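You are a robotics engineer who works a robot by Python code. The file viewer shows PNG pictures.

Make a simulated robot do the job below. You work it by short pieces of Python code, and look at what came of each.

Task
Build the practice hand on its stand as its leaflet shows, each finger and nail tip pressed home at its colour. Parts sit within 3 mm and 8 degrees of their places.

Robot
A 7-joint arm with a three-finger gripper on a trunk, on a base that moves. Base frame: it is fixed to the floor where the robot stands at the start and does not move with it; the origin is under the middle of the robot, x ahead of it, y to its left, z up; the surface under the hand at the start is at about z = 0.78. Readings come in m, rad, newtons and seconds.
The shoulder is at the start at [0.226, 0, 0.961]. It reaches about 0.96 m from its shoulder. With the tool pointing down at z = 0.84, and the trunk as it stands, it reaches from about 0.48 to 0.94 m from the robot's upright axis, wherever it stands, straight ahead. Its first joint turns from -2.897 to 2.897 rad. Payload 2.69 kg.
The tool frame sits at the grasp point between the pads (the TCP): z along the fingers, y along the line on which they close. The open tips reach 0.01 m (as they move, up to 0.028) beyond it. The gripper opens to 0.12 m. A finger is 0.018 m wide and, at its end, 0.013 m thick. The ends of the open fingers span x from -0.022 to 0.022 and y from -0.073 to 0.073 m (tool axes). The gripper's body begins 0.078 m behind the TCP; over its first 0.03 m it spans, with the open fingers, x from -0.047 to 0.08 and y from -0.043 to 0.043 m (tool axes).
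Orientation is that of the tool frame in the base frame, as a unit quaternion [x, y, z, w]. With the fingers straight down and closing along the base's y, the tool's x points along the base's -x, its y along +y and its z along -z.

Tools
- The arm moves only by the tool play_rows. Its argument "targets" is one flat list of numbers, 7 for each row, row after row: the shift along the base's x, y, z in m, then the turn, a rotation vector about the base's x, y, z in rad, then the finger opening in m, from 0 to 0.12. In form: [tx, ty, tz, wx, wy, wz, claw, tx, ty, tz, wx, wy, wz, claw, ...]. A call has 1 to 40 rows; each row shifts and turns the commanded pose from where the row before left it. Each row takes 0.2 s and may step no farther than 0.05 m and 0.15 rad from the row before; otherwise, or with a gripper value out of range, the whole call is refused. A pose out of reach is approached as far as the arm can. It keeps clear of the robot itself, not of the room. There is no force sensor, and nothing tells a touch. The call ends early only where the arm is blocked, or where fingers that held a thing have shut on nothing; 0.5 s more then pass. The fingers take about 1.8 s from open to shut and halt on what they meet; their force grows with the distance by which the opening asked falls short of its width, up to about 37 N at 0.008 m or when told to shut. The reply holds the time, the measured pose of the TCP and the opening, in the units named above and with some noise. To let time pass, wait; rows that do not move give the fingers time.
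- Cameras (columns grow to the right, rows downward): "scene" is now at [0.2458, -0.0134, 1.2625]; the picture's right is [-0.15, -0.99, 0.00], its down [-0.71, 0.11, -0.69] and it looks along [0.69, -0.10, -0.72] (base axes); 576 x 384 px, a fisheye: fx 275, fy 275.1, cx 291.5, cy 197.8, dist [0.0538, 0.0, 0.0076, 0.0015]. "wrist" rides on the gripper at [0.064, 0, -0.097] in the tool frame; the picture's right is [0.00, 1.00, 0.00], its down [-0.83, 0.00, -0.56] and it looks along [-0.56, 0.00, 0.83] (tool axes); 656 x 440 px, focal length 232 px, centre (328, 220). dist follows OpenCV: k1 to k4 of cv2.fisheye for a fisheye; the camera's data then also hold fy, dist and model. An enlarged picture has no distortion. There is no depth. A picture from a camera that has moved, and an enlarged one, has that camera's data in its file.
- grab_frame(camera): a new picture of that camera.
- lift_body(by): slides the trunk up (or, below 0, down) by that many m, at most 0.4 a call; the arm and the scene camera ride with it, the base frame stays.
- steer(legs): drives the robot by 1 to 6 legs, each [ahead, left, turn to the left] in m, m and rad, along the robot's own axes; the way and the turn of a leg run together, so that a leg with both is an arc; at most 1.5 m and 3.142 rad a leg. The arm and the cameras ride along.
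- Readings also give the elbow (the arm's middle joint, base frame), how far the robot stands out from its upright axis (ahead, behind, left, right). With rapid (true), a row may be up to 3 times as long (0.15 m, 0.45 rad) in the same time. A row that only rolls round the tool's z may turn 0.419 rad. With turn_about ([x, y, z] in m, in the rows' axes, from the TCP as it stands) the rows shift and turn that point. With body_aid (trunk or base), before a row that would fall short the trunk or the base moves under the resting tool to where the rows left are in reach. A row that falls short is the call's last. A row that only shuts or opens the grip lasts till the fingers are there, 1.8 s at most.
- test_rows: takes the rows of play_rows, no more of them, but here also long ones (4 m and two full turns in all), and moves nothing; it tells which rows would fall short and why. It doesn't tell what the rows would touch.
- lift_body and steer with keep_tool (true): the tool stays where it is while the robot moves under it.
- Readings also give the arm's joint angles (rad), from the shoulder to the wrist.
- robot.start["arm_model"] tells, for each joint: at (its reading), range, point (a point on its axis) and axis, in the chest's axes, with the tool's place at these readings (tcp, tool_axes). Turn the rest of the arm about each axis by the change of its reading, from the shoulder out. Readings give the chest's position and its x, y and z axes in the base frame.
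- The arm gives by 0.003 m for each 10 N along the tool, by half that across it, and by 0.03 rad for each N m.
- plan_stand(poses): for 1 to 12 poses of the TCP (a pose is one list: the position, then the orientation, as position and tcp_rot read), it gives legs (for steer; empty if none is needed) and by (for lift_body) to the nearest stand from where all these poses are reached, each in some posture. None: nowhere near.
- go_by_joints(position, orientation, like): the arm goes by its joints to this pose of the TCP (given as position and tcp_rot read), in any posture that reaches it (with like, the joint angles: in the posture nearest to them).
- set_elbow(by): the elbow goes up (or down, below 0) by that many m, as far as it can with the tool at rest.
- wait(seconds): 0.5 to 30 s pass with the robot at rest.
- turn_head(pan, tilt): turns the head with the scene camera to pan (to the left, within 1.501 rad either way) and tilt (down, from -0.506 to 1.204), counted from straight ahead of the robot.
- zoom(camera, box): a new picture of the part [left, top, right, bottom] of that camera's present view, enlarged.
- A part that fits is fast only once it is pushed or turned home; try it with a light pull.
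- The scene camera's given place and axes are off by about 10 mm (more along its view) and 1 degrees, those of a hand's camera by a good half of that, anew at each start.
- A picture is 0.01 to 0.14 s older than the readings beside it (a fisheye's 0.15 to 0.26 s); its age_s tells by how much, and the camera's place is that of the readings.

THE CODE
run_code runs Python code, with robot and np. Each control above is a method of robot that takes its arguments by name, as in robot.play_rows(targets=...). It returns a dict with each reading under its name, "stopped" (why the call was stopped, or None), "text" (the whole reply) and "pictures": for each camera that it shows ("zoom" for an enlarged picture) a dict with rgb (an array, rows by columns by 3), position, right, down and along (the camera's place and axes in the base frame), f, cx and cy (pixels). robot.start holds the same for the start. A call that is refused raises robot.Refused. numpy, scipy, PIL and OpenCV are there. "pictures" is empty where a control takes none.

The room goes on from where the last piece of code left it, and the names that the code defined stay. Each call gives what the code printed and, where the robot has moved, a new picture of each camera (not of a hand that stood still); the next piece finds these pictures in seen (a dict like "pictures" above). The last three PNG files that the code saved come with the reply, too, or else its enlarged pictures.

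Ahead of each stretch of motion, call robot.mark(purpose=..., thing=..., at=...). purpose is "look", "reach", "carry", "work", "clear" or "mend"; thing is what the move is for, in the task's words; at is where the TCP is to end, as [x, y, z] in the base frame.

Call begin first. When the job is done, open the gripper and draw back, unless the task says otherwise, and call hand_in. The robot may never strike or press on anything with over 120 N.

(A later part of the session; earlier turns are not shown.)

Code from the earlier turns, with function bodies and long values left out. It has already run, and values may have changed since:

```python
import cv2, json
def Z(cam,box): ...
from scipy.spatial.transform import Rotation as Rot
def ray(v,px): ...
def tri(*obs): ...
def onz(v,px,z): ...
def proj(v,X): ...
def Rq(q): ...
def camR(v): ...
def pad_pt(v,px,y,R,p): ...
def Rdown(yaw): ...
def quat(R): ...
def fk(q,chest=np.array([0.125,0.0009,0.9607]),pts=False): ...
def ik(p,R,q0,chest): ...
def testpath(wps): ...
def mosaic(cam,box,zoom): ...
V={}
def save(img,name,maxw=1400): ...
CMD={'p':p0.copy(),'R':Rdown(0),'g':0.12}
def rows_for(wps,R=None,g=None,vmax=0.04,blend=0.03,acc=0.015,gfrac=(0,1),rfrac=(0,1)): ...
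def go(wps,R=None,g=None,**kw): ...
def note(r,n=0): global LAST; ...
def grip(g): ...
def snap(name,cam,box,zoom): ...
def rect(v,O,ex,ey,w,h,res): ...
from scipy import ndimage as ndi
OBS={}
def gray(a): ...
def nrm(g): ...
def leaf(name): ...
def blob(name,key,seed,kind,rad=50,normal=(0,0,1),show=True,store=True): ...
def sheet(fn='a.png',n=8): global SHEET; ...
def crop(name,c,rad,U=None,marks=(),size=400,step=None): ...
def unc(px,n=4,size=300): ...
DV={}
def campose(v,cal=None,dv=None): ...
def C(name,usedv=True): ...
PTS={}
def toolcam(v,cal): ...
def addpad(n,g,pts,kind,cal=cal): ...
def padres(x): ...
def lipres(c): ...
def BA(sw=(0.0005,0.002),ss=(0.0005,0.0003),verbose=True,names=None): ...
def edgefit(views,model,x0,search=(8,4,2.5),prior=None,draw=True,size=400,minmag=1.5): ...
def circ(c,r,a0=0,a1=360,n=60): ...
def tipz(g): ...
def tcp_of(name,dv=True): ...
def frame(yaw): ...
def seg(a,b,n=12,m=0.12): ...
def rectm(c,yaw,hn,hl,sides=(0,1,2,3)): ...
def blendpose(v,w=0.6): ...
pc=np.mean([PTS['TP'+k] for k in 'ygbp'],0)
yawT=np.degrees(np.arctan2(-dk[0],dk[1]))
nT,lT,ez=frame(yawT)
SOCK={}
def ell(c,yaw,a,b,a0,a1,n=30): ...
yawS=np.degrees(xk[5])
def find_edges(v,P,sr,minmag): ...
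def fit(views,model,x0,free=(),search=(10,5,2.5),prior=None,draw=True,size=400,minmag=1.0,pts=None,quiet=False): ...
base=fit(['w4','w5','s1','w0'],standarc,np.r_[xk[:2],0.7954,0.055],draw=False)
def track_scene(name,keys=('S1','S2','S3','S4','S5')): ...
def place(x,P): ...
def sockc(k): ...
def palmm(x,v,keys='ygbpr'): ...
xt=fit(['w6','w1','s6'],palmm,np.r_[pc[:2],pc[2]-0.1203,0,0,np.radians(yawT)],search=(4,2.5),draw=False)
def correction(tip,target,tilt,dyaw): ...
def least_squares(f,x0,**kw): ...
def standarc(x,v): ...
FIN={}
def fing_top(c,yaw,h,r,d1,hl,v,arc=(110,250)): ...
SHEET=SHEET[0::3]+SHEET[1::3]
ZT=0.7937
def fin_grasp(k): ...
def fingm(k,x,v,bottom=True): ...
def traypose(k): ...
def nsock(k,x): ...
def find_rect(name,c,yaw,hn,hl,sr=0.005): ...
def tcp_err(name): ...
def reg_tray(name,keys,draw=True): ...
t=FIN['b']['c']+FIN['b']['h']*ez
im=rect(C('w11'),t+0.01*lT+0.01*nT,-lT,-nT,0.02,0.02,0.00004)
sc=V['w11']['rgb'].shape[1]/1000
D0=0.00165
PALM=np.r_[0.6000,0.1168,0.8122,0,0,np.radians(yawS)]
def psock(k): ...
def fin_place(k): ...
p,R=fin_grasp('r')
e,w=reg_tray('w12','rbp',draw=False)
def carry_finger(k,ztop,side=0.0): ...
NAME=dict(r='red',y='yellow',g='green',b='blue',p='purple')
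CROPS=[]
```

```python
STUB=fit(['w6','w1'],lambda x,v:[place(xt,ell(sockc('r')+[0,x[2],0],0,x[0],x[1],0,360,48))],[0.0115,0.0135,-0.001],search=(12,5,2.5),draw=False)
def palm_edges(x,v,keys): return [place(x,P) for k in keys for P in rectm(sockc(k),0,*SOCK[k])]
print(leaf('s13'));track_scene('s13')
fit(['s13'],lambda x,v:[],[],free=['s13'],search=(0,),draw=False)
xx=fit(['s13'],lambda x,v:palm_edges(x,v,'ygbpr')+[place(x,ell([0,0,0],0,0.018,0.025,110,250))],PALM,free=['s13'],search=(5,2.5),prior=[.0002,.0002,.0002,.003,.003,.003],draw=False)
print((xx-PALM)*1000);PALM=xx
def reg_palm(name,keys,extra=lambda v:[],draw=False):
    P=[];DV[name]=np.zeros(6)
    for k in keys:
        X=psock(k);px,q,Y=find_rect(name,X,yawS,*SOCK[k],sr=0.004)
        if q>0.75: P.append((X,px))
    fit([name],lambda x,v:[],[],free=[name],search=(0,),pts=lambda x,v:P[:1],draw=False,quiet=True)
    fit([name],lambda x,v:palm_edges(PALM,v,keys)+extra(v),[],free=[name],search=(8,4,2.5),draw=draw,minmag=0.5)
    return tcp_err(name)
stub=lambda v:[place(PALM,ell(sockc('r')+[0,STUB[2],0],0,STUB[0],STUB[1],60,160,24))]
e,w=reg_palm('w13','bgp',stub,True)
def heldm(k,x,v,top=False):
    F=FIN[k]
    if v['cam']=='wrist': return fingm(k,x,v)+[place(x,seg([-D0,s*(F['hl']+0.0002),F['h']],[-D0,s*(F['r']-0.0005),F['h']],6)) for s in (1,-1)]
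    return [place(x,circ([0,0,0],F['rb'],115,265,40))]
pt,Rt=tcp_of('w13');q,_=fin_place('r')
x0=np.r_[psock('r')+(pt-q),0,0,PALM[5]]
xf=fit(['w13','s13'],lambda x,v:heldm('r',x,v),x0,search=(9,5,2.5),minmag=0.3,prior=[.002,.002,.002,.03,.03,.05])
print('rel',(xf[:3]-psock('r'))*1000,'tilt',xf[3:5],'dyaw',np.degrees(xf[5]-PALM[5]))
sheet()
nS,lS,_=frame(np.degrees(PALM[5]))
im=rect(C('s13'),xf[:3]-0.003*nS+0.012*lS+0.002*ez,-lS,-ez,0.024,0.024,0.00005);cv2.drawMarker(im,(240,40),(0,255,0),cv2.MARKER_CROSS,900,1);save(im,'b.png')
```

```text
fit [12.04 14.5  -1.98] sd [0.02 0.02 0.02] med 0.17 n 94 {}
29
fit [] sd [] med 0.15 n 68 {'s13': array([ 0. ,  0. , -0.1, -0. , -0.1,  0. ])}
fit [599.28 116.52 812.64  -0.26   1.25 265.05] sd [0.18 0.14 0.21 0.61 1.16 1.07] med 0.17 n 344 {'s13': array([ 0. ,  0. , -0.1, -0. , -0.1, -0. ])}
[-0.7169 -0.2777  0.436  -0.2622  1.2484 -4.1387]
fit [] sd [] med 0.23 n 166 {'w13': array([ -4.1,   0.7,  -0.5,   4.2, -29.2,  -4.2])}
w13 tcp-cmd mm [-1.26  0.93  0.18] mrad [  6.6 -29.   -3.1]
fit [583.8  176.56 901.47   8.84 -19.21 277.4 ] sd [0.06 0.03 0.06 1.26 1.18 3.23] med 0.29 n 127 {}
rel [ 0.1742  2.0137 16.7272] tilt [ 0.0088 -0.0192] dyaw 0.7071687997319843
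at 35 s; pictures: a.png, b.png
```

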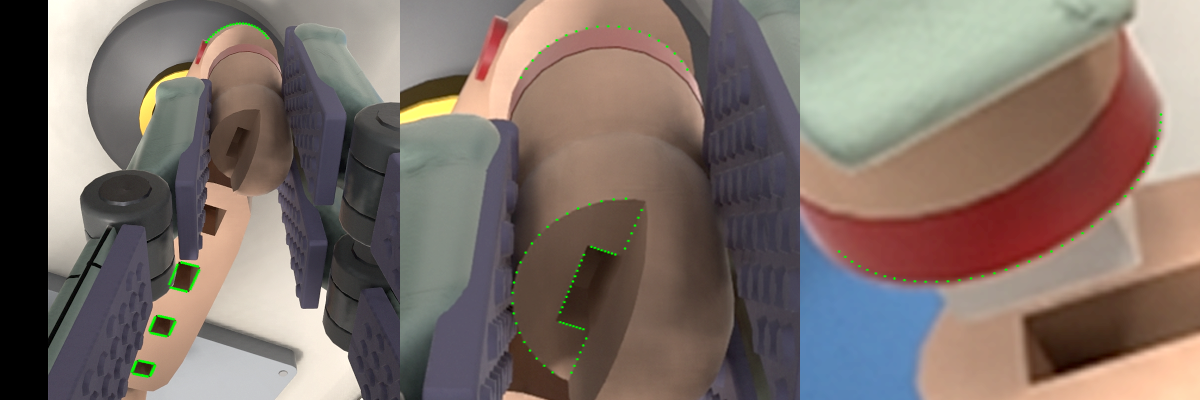

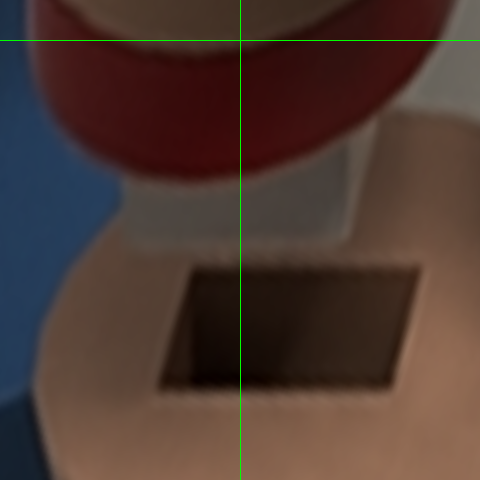

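```python
def fit(views,model,x0,free=(),search=(10,5,2.5),prior=None,draw=True,size=400,minmag=1.0,pts=None,quiet=False,xprior=None):
    x0=np.array(x0,float);m=len(x0);x=np.concatenate([x0]+[DV.get(n,np.zeros(6)) for n in free]);xpr=x0 if xprior is None else np.array(xprior)
    def cams(x):
        for i,n in enumerate(free): DV[n]=x[m+6*i:m+6*i+6].copy()
        return [dict(C(n),name=n) for n in views]
    for sr in search:
        T=[find_edges(v,P,sr,minmag) for v in cams(x) for P in model(x[:m],v)] if sr else None
        c=max(0.5,sr/4) if sr else 10
        def f(x):
            r=[np.zeros(1)];i=0
            for v in cams(x):
                n=v['name']
                if sr:
                    for P in model(x[:m],v):
                        q,nn,ok=T[i];i+=1;r.append((((proj(v,P)-q)*nn).sum(1))[ok])
                ks=[k for k in OBS.get(n,{}) if k in PTS]
                if n in free and ks: r.append(2*(proj(v,[PTS[k] for k in ks])-[OBS[n][k] for k in ks]).ravel())
                if pts:
                    for X,px in pts(x[:m],v): r.append(proj(v,X)-px)
            r=np.concatenate(r);r=[np.sign(r)*c*np.sqrt(np.log1p((r/c)**2))]
            if prior is not None: r.append((x[:m]-xpr)/np.array(prior))
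            for n in free:
                s=(0.001,0.003) if V[n]['cam']=='wrist' else (0.0006,0.0002)
                r+=[DV[n][:3]/s[0],DV[n][3:]/s[1]]
            return np.concatenate(r)
        so=least_squares(f,x,x_scale=1e-3);x=so.x
    vs=cams(x)
    if draw:
        for v in vs:
            Ps=[proj(v,P) for P in model(x[:m],v)]
            if not Ps: continue
            al=np.vstack(Ps);c=(al.max(0)+al.min(0))/2;rad=np.ptp(al,axis=0).max()*0.56+5
            im=crop(v['name'],c,rad,size=size);_,o,U=CROPS[-1]
            for p in al: cv2.circle(im,tuple(int(t*16) for t in (p-o)*U-0.5),10,(0,255,0),-1,cv2.LINE_AA,4)
    if not quiet:
        sd=np.sqrt(np.diag(np.linalg.pinv(so.jac.T@so.jac)))
        print('fit',(x[:m]*1000).round(2),'sd',(sd[:m]*1000).round(2),'med',np.median(np.abs(so.fun)).round(2),'n',len(so.fun),{n:(DV[n]*1000).round(1) for n in free})
    return x[:m]
def track_wrist(name,keys=('S1','S2','S3','S4','S5')):
    """screw heads, matched in a view from above against earlier pictures"""
    v=C(name,False);res=0.00015;ex_,ey_=np.array([1.,0,0]),np.array([0,1.,0])
    for k in keys:
        X=PTS[k];p=proj(v,X);H,W=v['rgb'].shape[:2]
        if not(25<p[0]<W-25 and 25<p[1]<H-25) or (X-v['position'])@v['along']<0: continue
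        u=lambda w:(w['position']-X)/np.linalg.norm(w['position']-X)
        ref=max([n for n in ('w0','w1','w6','s0','s1') if k in OBS[n]],key=lambda n:u(C(n))@u(v))
        g=lambda a:(lambda b:np.hypot(ndi.gaussian_filter(b,2,order=(0,1)),ndi.gaussian_filter(b,2,order=(1,0))))(gray(a).astype(np.float32))
        t=g(rect(C(ref),X-0.0045*(ex_+ey_),ex_,ey_,0.009001,0.009001,res));im=g(rect(v,X-0.0105*(ex_+ey_),ex_,ey_,0.021,0.021,res))
        m=cv2.matchTemplate(im,t,cv2.TM_CCOEFF_NORMED);j,i=np.unravel_index(m.argmax(),m.shape)
        if m.max()>0.6 and 0<i<m.shape[1]-1 and 0<j<m.shape[0]-1: OBS.setdefault(name,{})[k]=proj(v,X+(i*res-0.006)*ex_+(j*res-0.006)*ey_)
    return {k:(OBS[name][k]-proj(v,PTS[k])).round(1) for k in OBS.get(name,{}) if k[0]=='S'}
blendpose(snap('w13','wrist',[250,110,530,330],5),0.4);DV['w13']=np.zeros(6)
print(track_wrist('w13'))
PALM0=np.r_[0.60005,0.1168,0.8122,0,0,np.radians(yawS)]
def m(x,v):
    if v['cam']=='scene': return palm_edges(x,v,'ygbpr')+[place(x,ell([0,0,0],0,0.018,0.025,110,250))]+[circ(base[:3]+np.r_[x[:2]-PALM0[:2],0],base[3],-50,0,15)]
    return palm_edges(x,v,'gbp')+[place(x,ell(sockc('r')+[0,STUB[2],0],0,STUB[0],STUB[1],60,160,24)),circ(base[:3]+np.r_[x[:2]-PALM0[:2],0],base[3],195,260,25)]
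PALM=fit(['w13','s13'],m,PALM0,free=['w13','s13'],search=(0,14,8,4,2.5),prior=[.0005,.0005,.0003,.002,.002,.005],size=600)
print((PALM-PALM0)*1000);e,w=tcp_err('w13')
pt,Rt=tcp_of('w13');q,_=fin_place('r')
x0=np.r_[psock('r')+(pt-q),0,0,PALM[5]]
sheet()
xf=fit(['w13','s13'],lambda x,v:heldm('r',x,v),x0,search=(9,5,2.5),minmag=0.3,prior=[.002,.002,.002,.03,.03,.05])
print('rel',(xf[:3]-psock('r'))*1000,'tilt',xf[3:5],'dyaw',np.degrees(xf[5]-PALM[5]))
nS,lS,_=frame(np.degrees(PALM[5]))
im=rect(C('s13'),xf[:3]-0.003*nS+0.01*lS+0.002*ez,-lS,-ez,0.02001,0.02001,0.00005);im=(im*1.8).clip(0,255).astype(np.uint8);cv2.drawMarker(im,(200,40),(0,255,0),cv2.MARKER_CROSS,900,1);SHEET.append(im);sheet('b.png')
```

```text
{'S1': array([1. , 0.1]), 'S3': array([-1.4,  3.3])}
fit [599.82 116.73 812.26   0.4    0.47 266.63] sd [0.13 0.1  0.13 0.63 0.89 0.73] med 0.14 n 544 {'w13': array([-0.8,  1.5,  0.3, -1.3, -0.6, -2. ]), 's13': array([ 0.2,  0. , -0.2,  0. , -0. ,  0. ])}
[-0.2294 -0.0682  0.0644  0.4025  0.473  -2.559 ]
w13 tcp-cmd mm [-0.51  1.29  0.17] mrad [ 1.2 -0.4 -0.9]
fit [583.2  176.68 901.62   2.49   6.25 278.27] sd [0.09 0.05 0.1  1.82 1.83 4.67] med 0.28 n 131 {}
rel [-0.817   2.0056 17.229 ] tilt [0.0025 0.0063] dyaw 0.6666076198560207
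at 35 s; pictures: a.png, b.png
```

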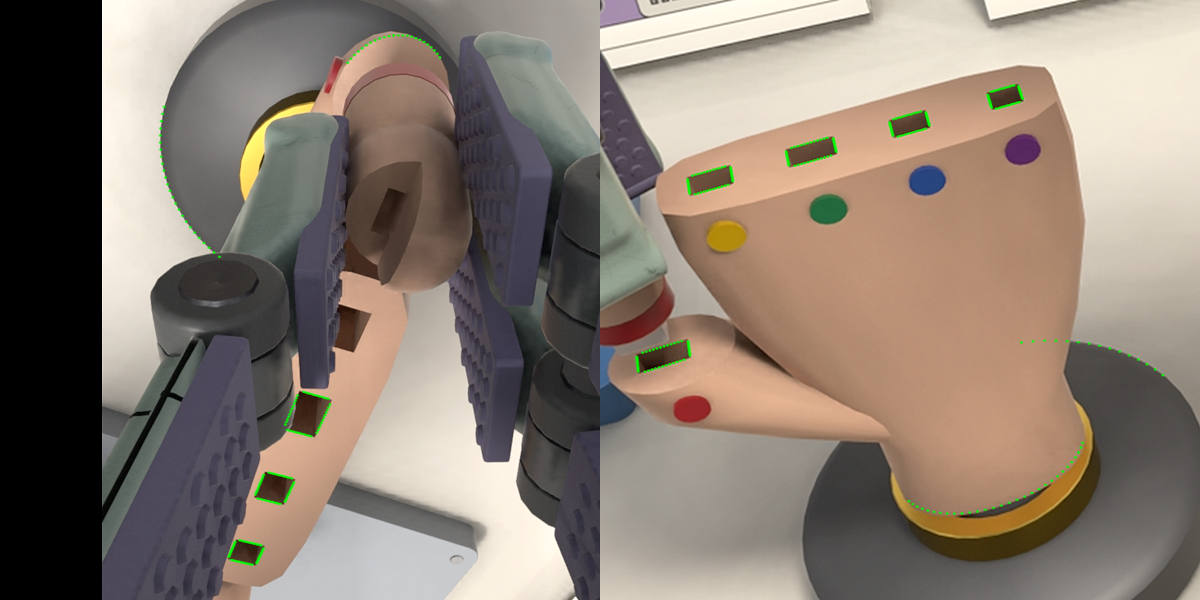

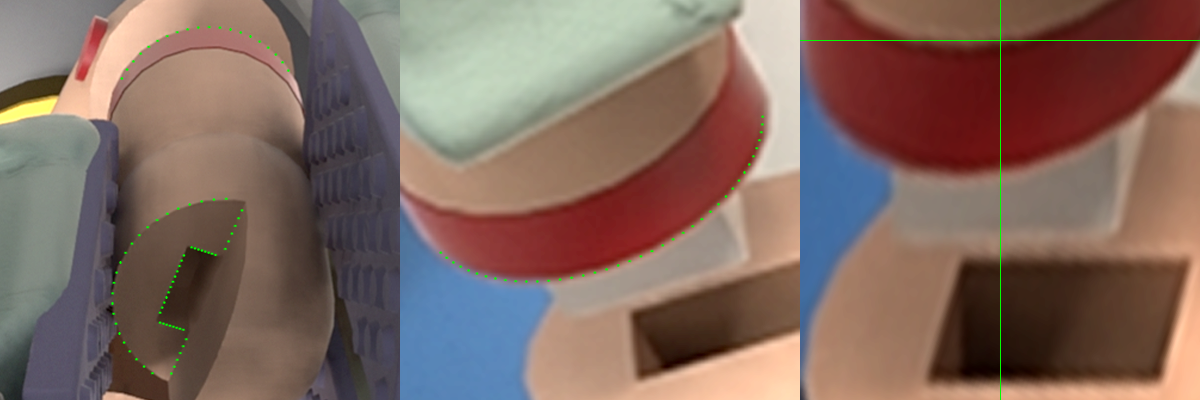

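```python
CNT=[14]
def look_palm(keys,extra=lambda v:[],wbox=(250,110,530,330),skeys='ygbp'):
    i=CNT[0];CNT[0]+=1;wn,sn=f'w{i}',f's{i}'
    blendpose(snap(wn,'wrist',list(wbox),5),0.3);snap(sn,'scene',[95,125,300,270],5)
    leaf(sn);track_scene(sn);tw=track_wrist(wn,('S1','S3'))
    for k,d in tw.items():
        if np.linalg.norm(d)>14: del OBS[wn][k]
    P=[]
    for k in keys:
        X=psock(k);px,q,Y=find_rect(wn,X,yawS,*SOCK[k],sr=0.003)
        if q>0.75: P.append((X,px))
    fit([wn,sn],lambda x,v:[],[],free=[wn,sn],search=(0,),pts=lambda x,v:P if v['cam']=='wrist' else [],draw=False,quiet=True)
    fit([wn,sn],lambda x,v:(palm_edges(PALM,v,keys)+extra(v)) if v['cam']=='wrist' else palm_edges(PALM,v,skeys),[],free=[wn,sn],search=(8,4,2.5),minmag=0.5,size=300)
    tcp_err(wn);return wn,sn
def measure_finger(k,wn,sn,xin=None):
    pt,Rt=tcp_of(wn);q,Rq_=fin_place(k)
    if xin is None: x0=np.r_[psock(k)+(pt-q),0,0,PALM[5]]
    else: x0=from_tool(xin,pt,Rt)
    xf=fit([wn,sn],lambda x,v:heldm(k,x,v),x0,search=(9,5,2.5) if xin is None else (5,2.5),minmag=0.3,prior=[.002,.002,.002,.03,.03,.05],size=300)
    tip=place(xf,[0,0,-0.01]);d=(tip-psock(k))*1000
    print('peg tip n,l,z',np.round([d@nS,d@lS,d[2]],2),'tilt',xf[3:5],'dyaw',np.degrees(xf[5]-PALM[5]).round(2))
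    return xf,tip,to_tool(xf,pt,Rt)
def poseR(x): return (Rot.from_rotvec([x[3],x[4],0])*Rot.from_euler('z',x[5])).as_matrix()
def to_tool(x,pt,Rt): return Rt.T@(x[:3]-pt),Rt.T@poseR(x)
def from_tool(xin,pt,Rt):
    R=Rt@xin[1];z=R[:,2];w=np.array([-z[1],z[0],0]);Rz=Rot.from_rotvec(-w).as_matrix()@R
    return np.r_[pt+Rt@xin[0],w[:2],np.arctan2(Rz[1,0],Rz[0,0])]
xin=to_tool(xf,pt,Rt);tip=place(xf,[0,0,-0.01])
p,R=correction(tip,psock('r'),xf[3:5],xf[5]-PALM[5]);p[2]-=tip[2]-psock('r')[2]-0.0018
go([p],R=R,acc=0.003)
wn,sn=look_palm('bgp',stub);xf,tip,xin=measure_finger('r',wn,sn,xin);sheet()
crop(sn,proj(C(sn),psock('r')+[0,0,0.005]),70,size=500);sheet('b.png')
```

```text
t=35.7 rows=2 cmd=[0.5842 0.1726 0.9456] err_mm=[-1.1  1.2 -0.5] rot=[ 0.0024 -0.0027  0.0011] gap=0.0181 chest=[0.1254, -0.0004, 0.9598] stopped=None
fit [] sd [] med 0.14 n 447 {'w14': array([-0.4,  0.2,  1.6,  1.7,  5.6,  3.5]), 's14': array([ 0.1, -0.1, -0.2,  0. , -0. ,  0.1])}
w14 tcp-cmd mm [-0.93  1.51  1.14] mrad [3.5 2.8 6.9]
fit [583.52 175.11 897.47   1.49  -1.78 274.7 ] sd [0.11 0.05 0.11 1.71 2.3  4.39] med 0.36 n 131 {}
peg tip n,l,z [-0.34  0.56  3.08] tilt [ 0.0015 -0.0018] dyaw 0.46
at 36 s; pictures: scene, wrist, a.png, b.png
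```

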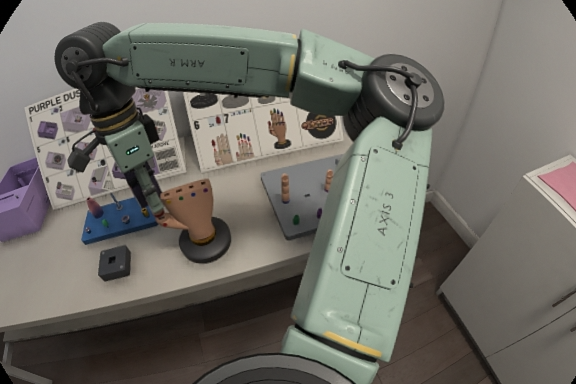

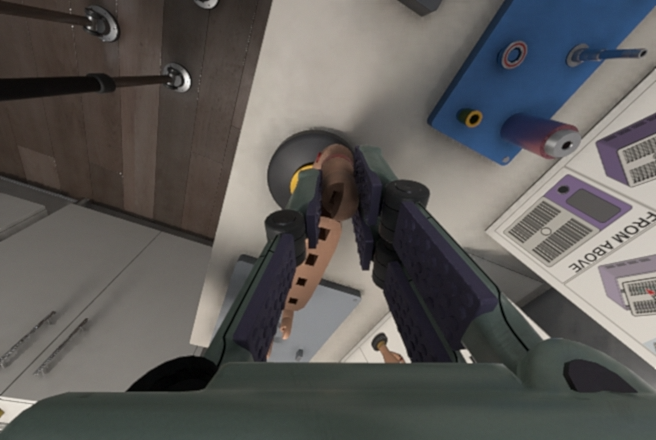

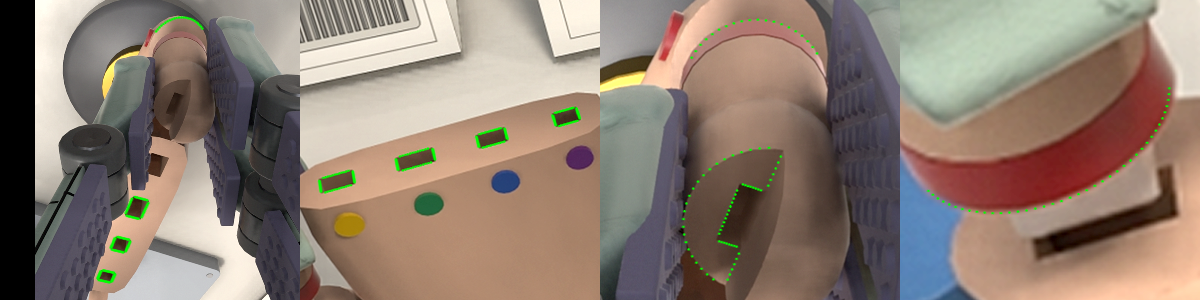

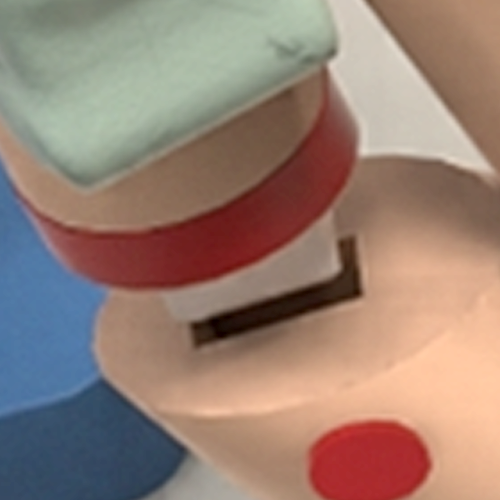

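```python
p,R=correction(tip,psock('r'),xf[3:5]*0,(xf[5]-PALM[5])*0.5);dz=tip[2]-psock('r')[2]
robot.mark(purpose='work',thing='press the red thumb home',at=[p[0],p[1],p[2]-dz-0.01])
go([p-[0,0,0.001],p-[0,0,dz+0.003]],R=R,acc=0.0015,vmax=0.002,rfrac=(0,0.2),blend=0.0005)
wn,sn=look_palm('bgp',stub);xf,tip,xin=measure_finger('r',wn,sn,xin);SHEET=[]
crop(sn,proj(C(sn),psock('r')+[0,0,0.005]),70,size=400);sheet('b.png')
```

```text
t=36.8 rows=4 cmd=[0.5846 0.1722 0.9395] err_mm=[-1.   1.3 -0.7] rot=[ 0.0041 -0.0036  0.0051] gap=0.0181 chest=[0.1254, -0.0004, 0.9598] stopped=None
fit [] sd [] med 0.13 n 447 {'w15': array([ 0. ,  0.9,  0.6,  0. ,  1. , -0.5]), 's15': array([-0.2, -0. ,  0.2,  0. , -0.1,  0.1])}
w15 tcp-cmd mm [-1.04  1.9   0.84] mrad [ 2.9 -1.1  5.9]
fit [584.07 174.83 890.37   4.16   0.4  268.97] sd [0.1  0.05 0.11 1.88 2.08 5.41] med 0.32 n 129 {}
peg tip n,l,z [ 0.09  0.18 -4.03] tilt [0.0042 0.0004] dyaw 0.13
at 37 s; pictures: scene, wrist, b.png
```

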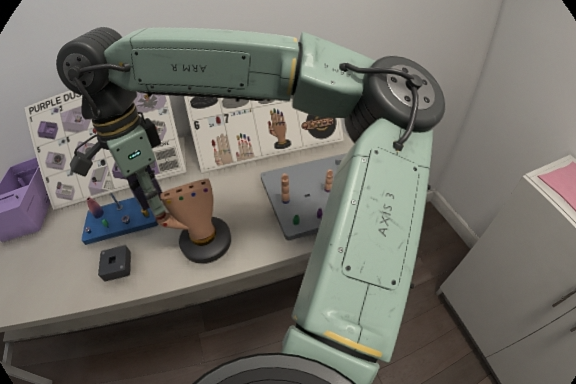

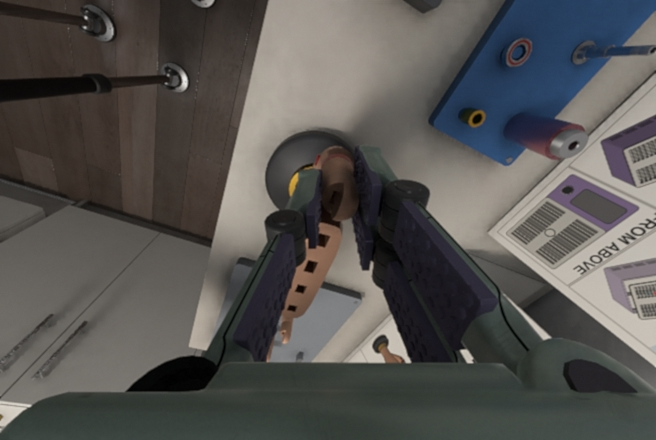

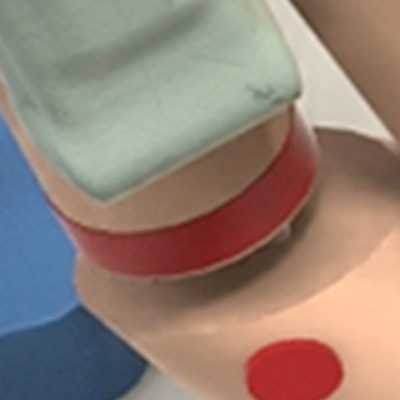

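```python
rest=xf[2]-psock('r')[2];zs=CMD['p'][2]-rest;a=CMD['p'].copy()
r1=go([[a[0],a[1],zs-0.0045]],acc=0.002,vmax=0.003)
wn,sn=look_palm('bgp',stub);xf,tip,xin=measure_finger('r',wn,sn,xin);SHEET=[]
crop(sn,proj(C(sn),psock('r')+[0,0,0.005]),70,size=400);keep=SHEET[-1]
if tip[2]-psock('r')[2]<-0.0094:
    robot.mark(purpose='work',thing='light pull on the red thumb',at=[a[0],a[1],zs])
    r2=go([[a[0],a[1],zs+0.003]],acc=0.002,vmax=0.003)
    wn,sn=look_palm('bgp',stub);xf,tip,xin=measure_finger('r',wn,sn,xin);SHEET=[keep]
    crop(sn,proj(C(sn),psock('r')+[0,0,0.005]),70,size=400)
sheet('b.png')
```

```text
t=38.0 rows=5 cmd=[0.5846 0.1722 0.929 ] err_mm=[-1.5  1.2  5.7] rot=[ 0.0024 -0.0027  0.0051] gap=0.0181 chest=[0.1257, -0.0002, 0.9611] stopped=None
fit [] sd [] med 0.14 n 449 {'w16': array([ 0.3,  0.8,  1.1,  0.3,  0.9, -1.4]), 's16': array([ 0.3, -0. , -0.2,  0. ,  0. ,  0.1])}
w16 tcp-cmd mm [-1.18  2.06  5.78] mrad [3.  0.1 5.7]
fit [583.82 175.02 884.74   7.35   4.12 266.07] sd [0.1  0.05 0.11 1.88 1.94 5.96] med 0.32 n 125 {}
peg tip n,l,z [-0.12  0.46 -9.65] tilt [0.0073 0.0041] dyaw -0.03
t=39.0 rows=4 cmd=[0.5846 0.1722 0.9365] err_mm=[-1.5  1.1 -1.7] rot=[ 0.006  -0.0001  0.0034] gap=0.0181 chest=[0.1257, -0.0004, 0.9597] stopped=None
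fit [] sd [] med 0.14 n 449 {'w17': array([ 0.3,  0.8, -1.2,  0.7,  1.1, -0.4]), 's17': array([-0.3,  0.2,  0.1, -0.1, -0.3,  0.1])}
w17 tcp-cmd mm [-1.14  2.05 -1.69] mrad [3.5 0.9 6.9]
fit [583.8  175.06 884.86   7.24   5.39 269.32] sd [0.09 0.05 0.11 1.84 1.87 5.29] med 0.35 n 129 {}
peg tip n,l,z [-0.14  0.51 -9.54] tilt [0.0072 0.0054] dyaw 0.15
at 39 s; pictures: scene, wrist, b.png
```

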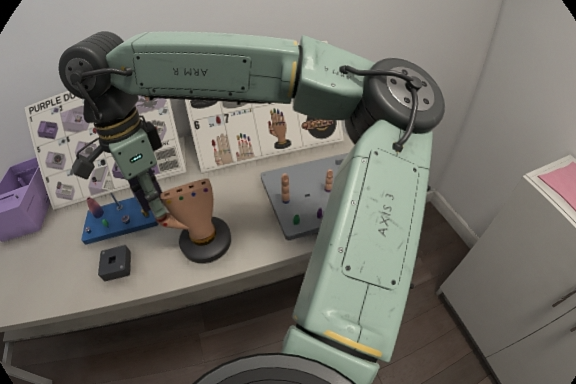

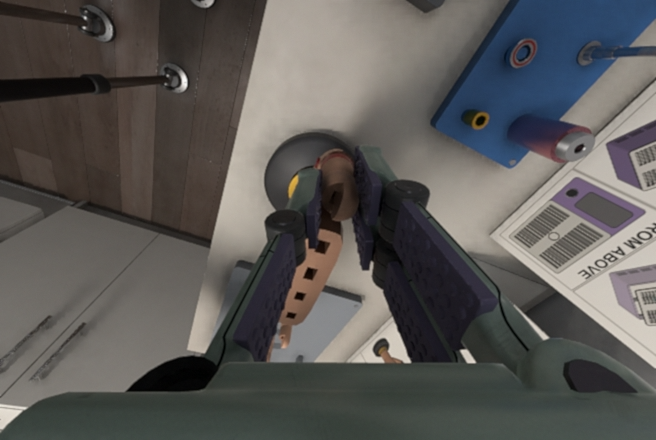

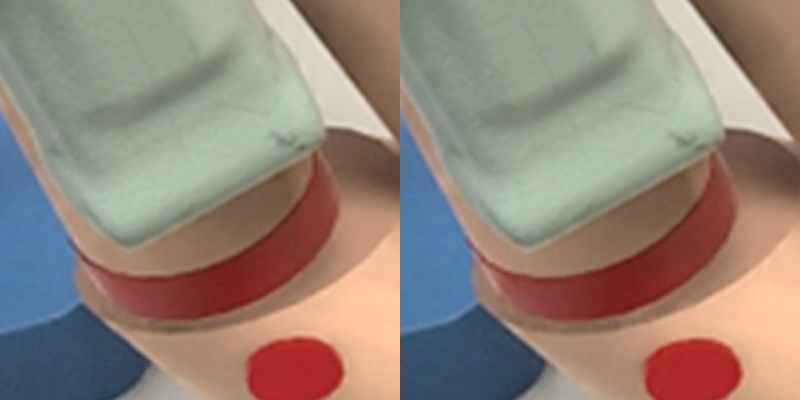

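```python
DV['w11']=np.zeros(6);print(track_wrist('w11',('S2',)))
def reg_tray(name,keys,draw=True,size=300):
    P=[];DV[name]=np.zeros(6)
    for k in keys:
        X=nsock(k,traypose(k));px,q,_=find_rect(name,X,yawT,0.0015,FIN[k]['hl'],sr=0.004)
        if q>0.6: P.append((X,px))
    fit([name],lambda x,v:[],[],free=[name],search=(0,),pts=lambda x,v:P,draw=False,quiet=True)
    fit([name],lambda x,v:[Q for k in keys for Q in fingm(k,traypose(k),v,bottom=(k==keys[0]))],[],free=[name],search=(6,3,2.5),size=size,minmag=0.4,draw=draw)
    return tcp_err(name)
reg_tray('w11','rbp',False)
# check the band model against the side view
for k in 'rp':
    fit(['w11','s1','s6','s11'],lambda x,v:[circ(np.r_[FIN[k]['c'][:2],x[0]],x[1],*((50,170) if v['cam']=='wrist' else (100,240)),30)],[ZT,FIN[k]['rb']],search=(4,2.5),draw=False)
def release_and_reach(kprev,k,ztop,gopen):
    p,R=fin_grasp(k);a=CMD['p'].copy()
    robot.mark(purpose='clear',thing=NAME[kprev]+(' thumb' if kprev=='r' else ' finger'),at=[a[0],a[1],a[2]+0.04])
    grip(gopen)
    robot.mark(purpose='reach',thing=NAME[k]+' finger',at=p.tolist())
    go([[a[0],a[1],ztop],[p[0],p[1],ztop-0.02],p+[0,0,0.02]],R=R,g=0.034,blend=0.04,acc=0.01,rfrac=(0.2,0.8),gfrac=(0.25,0.35))
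def look_tray(keys):
    i=CNT[0];CNT[0]+=1;wn=f'w{i}'
    blendpose(snap(wn,'wrist',[150,0,450,330],5),0.3);track_wrist(wn,('S2',))
    return (wn,)+reg_tray(wn,keys,size=500)
release_and_reach('r','p',1.005,0.027)
wn,e,w=look_tray('pbg');sheet();WP=wn;save(V[wn]['rgb'][:,:650],'b.png',500)
```

```text
{'S2': array([-0.5,  1.2])}
fit [] sd [] med 0.26 n 184 {'w11': array([ 0.3,  0.9, -1.2, -4.6, -2.1, -2.6])}
w11 tcp-cmd mm [-0.55  0.26 -0.7 ] mrad [-3.6 -4.2 -1.2]
fit [793.81  10.45] sd [0.11 0.05] med 0.2 n 120 {}
fit [793.82   7.92] sd [0.14 0.09] med 0.22 n 121 {}
t=39.8 rows=1 cmd=[0.5846 0.1722 0.9365] err_mm=[ 0.7 -0.4  0.4] rot=[ 0.006  -0.0001  0.0034] gap=0.0271 chest=[0.1256, -0.0005, 0.96] stopped=None
t=43.5 rows=16 cmd=[ 0.6938 -0.1667  0.871 ] err_mm=[-1.3  0.1  0.4] rot=[-0.0006  0.0028  0.0017] gap=0.0338 chest=[0.1261, -0.0014, 0.9618] stopped=None
fit [] sd [] med 0.16 n 132 {'w18': array([ 0.1,  0.8, -1.2, -6.3, -0.2, -0.3])}
w18 tcp-cmd mm [-0.27  0.71 -0.05] mrad [-6.7  0.3  4.8]
at 43 s; pictures: scene, wrist, a.png, b.png
```

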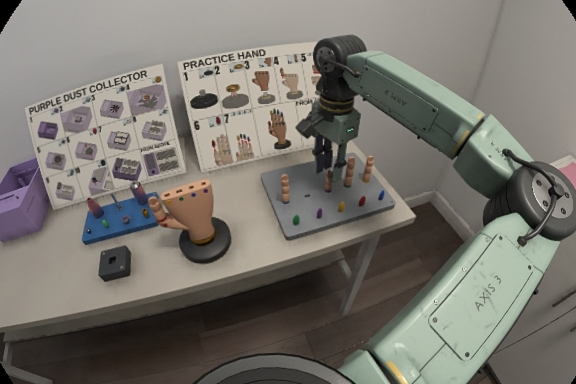

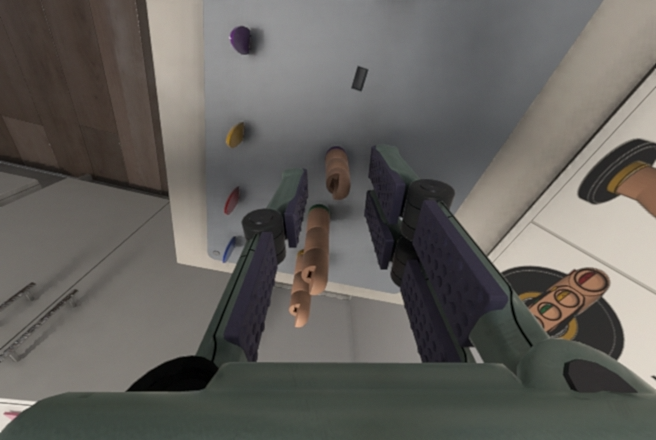

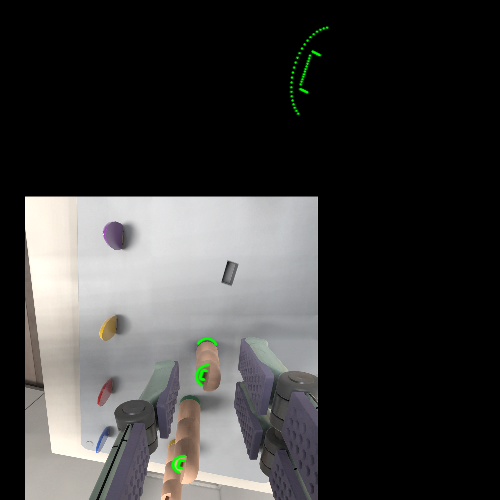

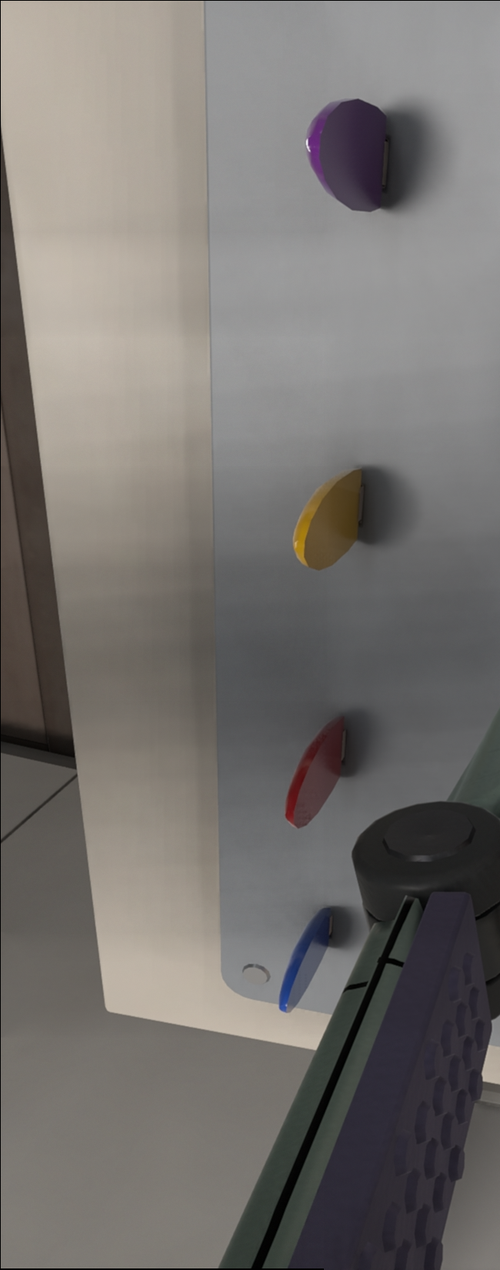

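```python
for k in FIN: FIN[k]['rb']+=0.00013
def pick_finger(k,e,w):
    p,R=fin_grasp(k)
    go([p-e],R=Rot.from_rotvec(-0.5*w).as_matrix()@R,acc=0.005)
    r=grip(0.004)
    assert abs(r['finger_gap']-(2*FIN[k]['r']-0.001))<0.002
def carry_finger(k,ztop,side=0.0,hover=0.015):
    q,R=fin_place(k);a=CMD['p'].copy()
    robot.mark(purpose='carry',thing=NAME[k]+' finger',at=q.tolist())
    q=q+[0.0005,-0.001,0]
    go([[a[0],a[1],ztop],np.r_[q[:2],ztop]+side*lS,q+[0,0,hover]],R=R,blend=0.06,acc=0.007,vmax=0.04,rfrac=(0.2,0.85))
pick_finger('p',e,w)
carry_finger('p',1.04)
wn,sn=look_palm('gy',wbox=(250,60,530,330),skeys='yg');xf,tip,xin=measure_finger('p',wn,sn);sheet()
crop(sn,proj(C(sn),psock('p')+[0,0,0.005]),70,size=400);sheet('b.png')
```

```text
t=44.6 rows=3 cmd=[ 0.6941 -0.1675  0.8511] err_mm=[-2.1  1.  -0.8] rot=[-0.004   0.0029  0.0041] gap=0.0338 chest=[0.1261, -0.0014, 0.9618] stopped=None
t=45.5 rows=1 cmd=[ 0.6941 -0.1675  0.8511] err_mm=[-2.1  0.9 -0.9] rot=[-0.004   0.0029  0.0041] gap=0.013 chest=[0.1261, -0.0014, 0.9618] stopped=None
t=49.3 rows=17 cmd=[0.6086 0.0835 1.0049] err_mm=[-0.5  2.3  0.2] rot=[-0.0017  0.001  -0.0004] gap=0.013 chest=[0.1265, 0.0015, 0.9599] stopped=None
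fit [] sd [] med 0.13 n 236 {'w19': array([-0.8,  0.1,  0.2,  0.3,  1.3, -0.6]), 's19': array([-0.2, -0.1,  0.2, -0. , -0.1,  0.1])}
w19 tcp-cmd mm [-1.13  1.57  0.17] mrad [-0.1  3.3  2. ]
fit [607.22  86.39 950.16  -1.51   3.68 268.68] sd [0.07 0.05 0.12 1.46 1.32 9.03] med 0.42 n 119 {}
peg tip n,l,z [-0.94  1.88  7.61] tilt [-0.0015  0.0037] dyaw 0.12
at 49 s; pictures: scene, wrist, a.png, b.png
```

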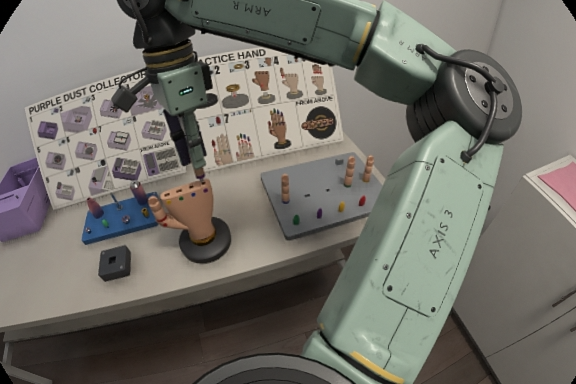

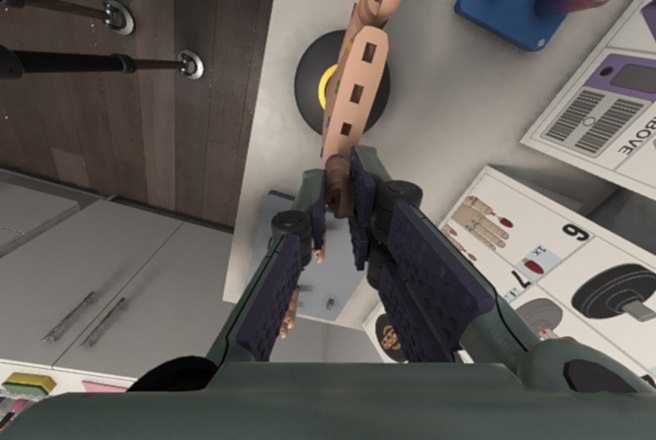

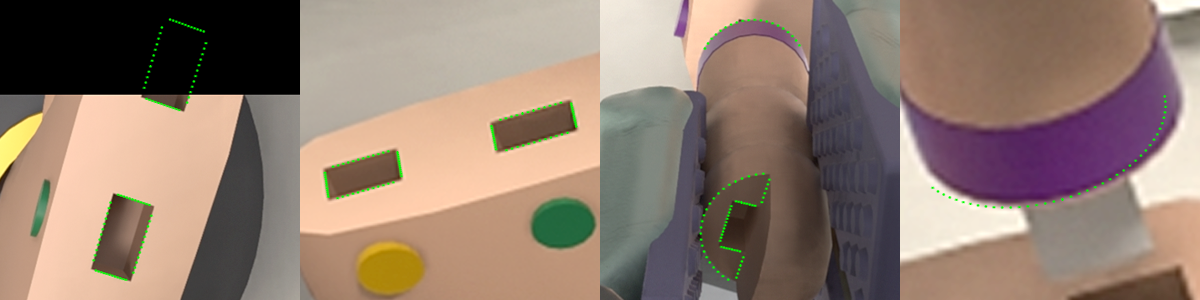

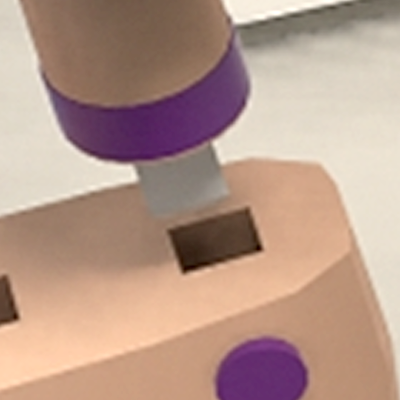

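```python
def heldm(k,x,v,peg=False):
    F=FIN[k]
    if v['cam']=='wrist': return fingm(k,x,v)+[place(x,seg([-D0,s*(F['hl']+0.0002),F['h']],[-D0,s*(F['r']-0.0005),F['h']],6)) for s in (1,-1)]
    o=[circ([0,0,0],F['rb'],115,255,40)];hl=SOCK[k][1]-0.0002
    if peg: o+=[seg([-0.003,s*hl,-0.0052],[-0.003,s*hl,-0.009],10) for s in (1,-1)]
    return [place(x,P) for P in o]
def measure_finger(k,wn,sn,xin=None,stat=None,peg=False):
    pt,Rt=tcp_of(wn);q,Rq_=fin_place(k)
    x0=np.r_[psock(k)+(pt-q),0,0,PALM[5]] if xin is None else from_tool(xin,pt,Rt)
    pr=[.002,.002,.002,.03,.03,.05]
    xf=fit([wn,sn],lambda x,v:heldm(k,x,v),x0,search=(9,5,2.5) if xin is None else (5,2.5),minmag=0.3,prior=pr,draw=False,quiet=True)
    xf=fit([wn,sn],lambda x,v:heldm(k,x,v,peg)+stat(v),xf,free=[wn,sn],search=(5,3,2.5),minmag=0.3,prior=pr,xprior=x0,draw=False)
    fit([wn,sn],lambda x,v:heldm(k,xf,v,peg),[0.],search=(2.5,),size=300,quiet=True,prior=[1])
    pt,Rt=tcp_of(wn);tcp_err(wn)
    tip=place(xf,[0,0,-0.01]);d=(tip-psock(k))*1000
    print('peg tip n,l,z',np.round([d@nS,d@lS,d[2]],2),'tilt',xf[3:5],'dyaw',np.degrees(xf[5]-PALM[5]).round(2),'in hand',(to_tool(xf,pt,Rt)[0]*1000).round(2))
    return xf,tip,to_tool(xf,pt,Rt)
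arcs=lambda v:[circ(base[:3],base[3],-20,50,20),circ(base[:3],base[3],150,230,20)]
def see_finger(k,keys,xin=None,peg=False,extra=arcs):
    wn,sn=look_palm(keys,extra,wbox=(250,0,560,330),skeys=keys)
    stat=lambda v:palm_edges(PALM,v,keys)+(extra(v) if v['cam']=='wrist' else [])
    return (wn,sn)+measure_finger(k,wn,sn,xin,stat,peg)
wn,sn,xf,tip,xin=see_finger('p','bgy',peg=True);sheet()
```

```text
fit [] sd [] med 0.15 n 401 {'w20': array([-1.1,  0.5,  0.3, -2. , -0.4, -2.8]), 's20': array([-0.2, -0.1,  0.1, -0. , -0.1,  0.1])}
w20 tcp-cmd mm [-1.36  1.71  0.41] mrad [-2.4  1.6 -0.2]
fit [606.94  85.5  950.37 -21.01   5.31 265.41] sd [0.1  0.06 0.12 1.88 1.74 7.72] med 0.18 n 537 {'w20': array([-1.1,  0.5,  0.3, -2. , -0.4, -2.8]), 's20': array([-0.2, -0. ,  0.1, -0. , -0.2,  0.1])}
w20 tcp-cmd mm [-1.37  1.71  0.47] mrad [-2.5  1.6 -0.1]
peg tip n,l,z [-1.51  0.92  7.83] tilt [-0.021   0.0053] dyaw -0.07 in hand [ 0.46  0.05 54.99]
at 49 s; pictures: a.png
```

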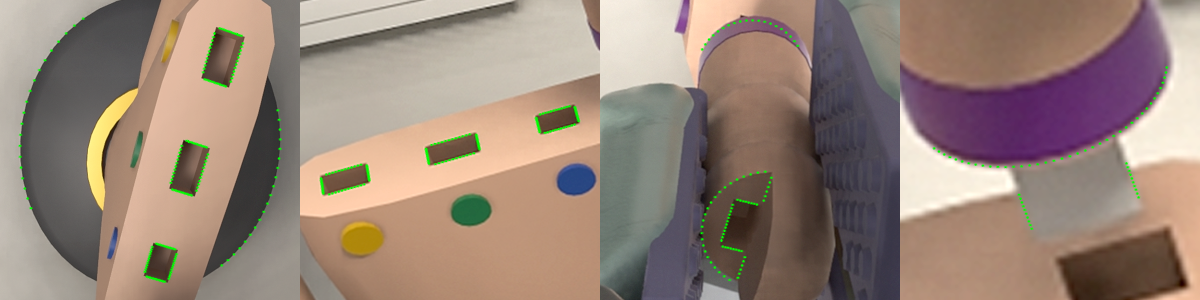

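```python
def bandm(x,v,rb,span=None):
    d=poseR(x).T@(v['position']-x[:3]);a=np.degrees(np.arctan2(d[1],d[0]))
    if v['cam']=='wrist': return [place(x,circ([0,0,0],rb,a-72,a+72,30))]
    o=[circ([0,0,0],rb,a-85,a+85,40)]
    for s in (-1,1):
        u=circ([0,0,0],rb,a+s*89,a+s*89,1)[0];o.append(seg(u,u+[0,0,0.0055],10))
    return [place(x,P) for P in o]
def heldm(k,x,v,peg=False):
    F=FIN[k];o=bandm(x,v,x[6] if len(x)>6 else F['rb'])
    if v['cam']=='wrist': return o+fingm(k,x,v,False)+[place(x,seg([-D0,s*(F['hl']+0.0002),F['h']],[-D0,s*(F['r']-0.0005),F['h']],6)) for s in (1,-1)]
    hl=SOCK[k][1]-0.0002
    if peg: o+=[place(x,seg([-0.003,s*hl,-0.0052],[-0.003,s*hl,-0.0085],8)) for s in (1,-1)]
    return o
xx=fit([wn,sn],lambda x,v:heldm('p',x,v,True),np.r_[xf,FIN['p']['rb']],search=(8,5,3,2.5),minmag=0.3,size=600)
d=(place(xx,[0,0,-0.01])-psock('p'))*1000;print(d@nS,d@lS,d[2],to_tool(xx,*tcp_of(wn))[0])
sheet()
fit([WP,'w11','s6','s11'],lambda x,v:bandm(np.r_[x[:3],0,0,0],v,x[3]),np.r_[FIN['p']['c'],FIN['p']['rb']],search=(6,3),size=300);print(FIN['p']);sheet('b.png')
```

```text
fit [607.5   85.82 950.18 -13.65  -5.37 276.49   8.34] sd [0.06 0.04 0.13 1.63 1.32 8.22 0.05] med 0.49 n 164 {}
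-0.7652386125261473 1.1217567009134626 7.637805735402181 [0.0004 0.0007 0.0552]
fit [ 694.33 -166.59  793.9     7.98] sd [0.05 0.04 0.1  0.04] med 0.27 n 176 {}
{'c': array([ 0.6943, -0.1665,  0.7937]), 'h': 0.048196, 'r': np.float64(0.007226535906527461), 'd1': 0.00468, 'hl': np.float64(0.002920301992542384), 'rb': np.float64(0.007902853160305938)}
at 49 s; pictures: a.png, b.png
```

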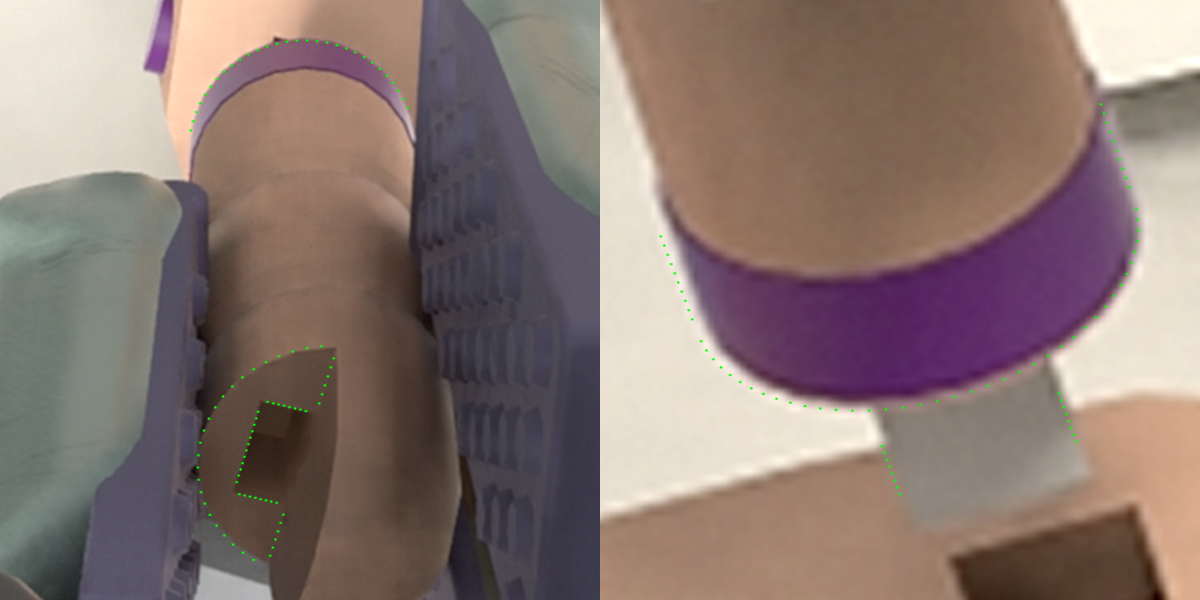

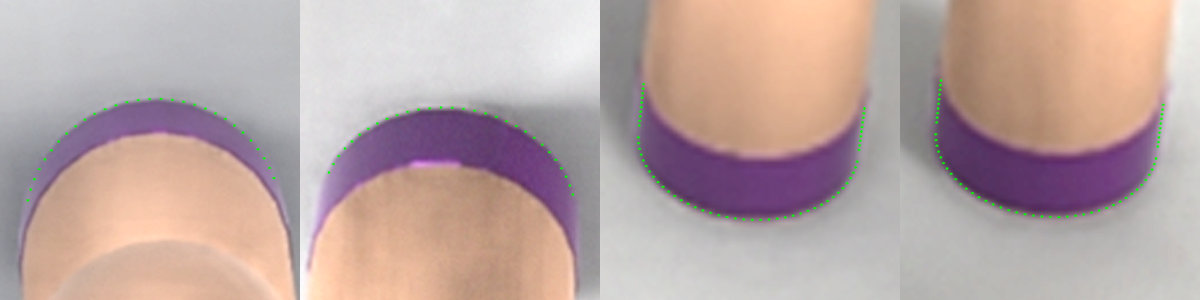

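```python
note(robot.wait(seconds=0.5))
wn,sn,xf,tip,xin=see_finger('p','bgy',peg=True);sheet()
```

```text
t=49.8 rows=0 cmd=[0.6086 0.0835 1.0049] err_mm=[-0.5  2.1  0.4] rot=[-0.0017  0.001  -0.0004] gap=0.013 chest=[0.1264, 0.0015, 0.9599] stopped=None
fit [] sd [] med 0.15 n 403 {'w21': array([-1. ,  0.3, -0.3, -1.7, -0.6, -3.5]), 's21': array([-0. , -0.1, -0. ,  0. , -0. ,  0.1])}
w21 tcp-cmd mm [-1.27  1.41 -0.02] mrad [-1.9  1.4 -0.9]
fit [607.43  85.57 948.27   0.54   6.52 287.44] sd [0.07 0.05 0.11 1.68 1.16 7.48] med 0.18 n 574 {'w21': array([-1. ,  0.3, -0.2, -1.8, -0.6, -3.4]), 's21': array([ 0. , -0. , -0.1, -0. , -0.1,  0. ])}
w21 tcp-cmd mm [-1.27  1.41  0.04] mrad [-1.9  1.4 -0.8]
peg tip n,l,z [-0.97  1.06  5.72] tilt [0.0005 0.0065] dyaw 1.19 in hand [ 0.56  0.55 56.67]
at 50 s; pictures: scene, wrist, a.png
```

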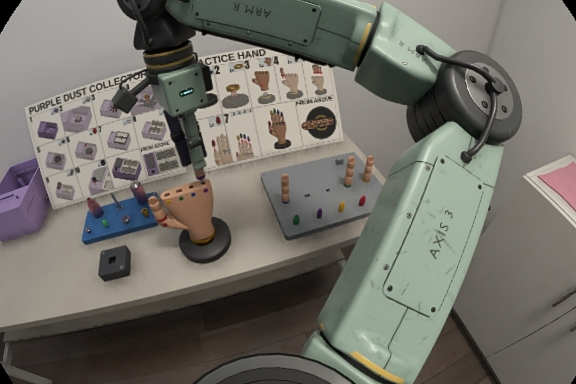

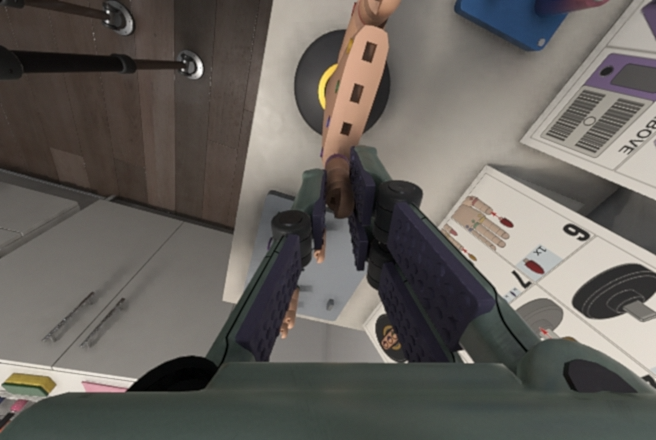

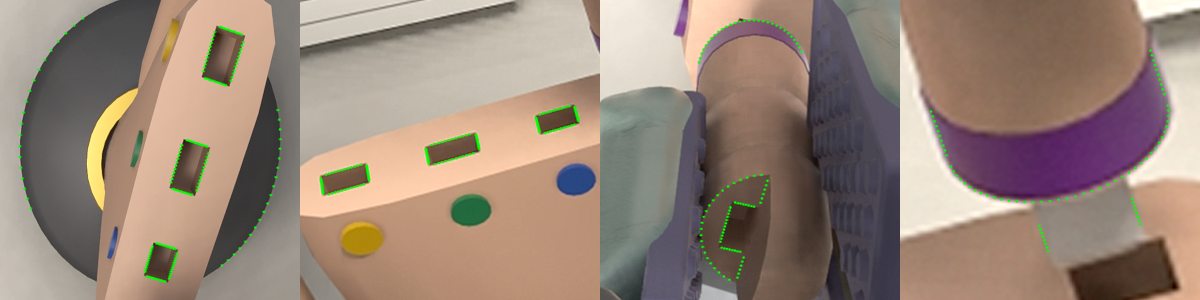

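```python
def go(wps,R=None,g=None,settle=True,**kw):
    rows,p,R,g=rows_for(wps,R,g,**kw)
    if settle: rows+=[[0,0,0,0,0,0,g]]*2
    flat=[float(x) for r in rows for x in r]
    t=robot.test_rows(targets=flat)['text']
    if 'every row' not in t: print('NOT MOVED:',t);raise RuntimeError(t)
    r=robot.play_rows(targets=flat)
    CMD.update(p=p.copy(),R=R.copy(),g=g);note(r,len(rows));return r
def lower_finger(k,xf,tip,to,gain_rot=0.6):
    p,R=correction(tip,psock(k),xf[3:5]*gain_rot,(xf[5]-PALM[5])*gain_rot);dz=tip[2]-psock(k)[2]
    go([p-[0,0,min(dz*0.4,(dz-to)*0.5)],p-[0,0,dz-to]],R=R,acc=0.0015,vmax=0.002,rfrac=(0,0.25),blend=0.0004)
lower_finger('p',xf,tip,0.0017)
wn,sn,xf,tip,xin=see_finger('p','bgy',xin,peg=True);SHEET=[]
assert np.linalg.norm((tip-psock('p'))[:2])<0.0008
robot.mark(purpose='work',thing='press the purple finger home',at=fin_place('p')[0].tolist())
lower_finger('p',xf,tip,-0.0025,0)
wn,sn,xf,tip,xin=see_finger('p','bgy',xin);sheet()
```

```text
t=50.9 rows=5 cmd=[0.6095 0.0827 1.0009] err_mm=[-0.7  2.  -0.6] rot=[-0.002  -0.004   0.0032] gap=0.013 chest=[0.1264, 0.0015, 0.9599] stopped=None
fit [] sd [] med 0.16 n 403 {'w22': array([-0.9,  0.5, -0. , -1.2, -2.2, -1.9]), 's22': array([ 0. , -0.1, -0. ,  0. , -0. ,  0.1])}
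w22 tcp-cmd mm [-0.63  0.88 -0.06] mrad [-2.7 -3.3  2.9]
fit [609.49  84.29 944.32   0.15  -2.47 281.32] sd [0.07 0.05 0.1  1.61 1.15 6.95] med 0.19 n 575 {'w22': array([-0.9,  0.5,  0.1, -1.3, -2.3, -1.8]), 's22': array([ 0. , -0. , -0.1, -0. , -0.1,  0. ])}
w22 tcp-cmd mm [-0.63  0.88  0.02] mrad [-2.8 -3.3  3. ]
peg tip n,l,z [ 0.77 -0.74  1.77] tilt [ 0.0001 -0.0025] dyaw 0.84 in hand [ 0.63  0.59 56.57]
Traceback (most recent call last):
  File "code50", line 14, in <module>
    assert np.linalg.norm((tip-psock('p'))[:2])<0.0008
           ^^^^^^^^^^^^^^^^^^^^^^^^^^^^^^^^^^^^^^^^^^^
AssertionError
at 51 s; pictures: scene, wrist, 548_zoom.png, 549_zoom.png, 550_zoom.png
```

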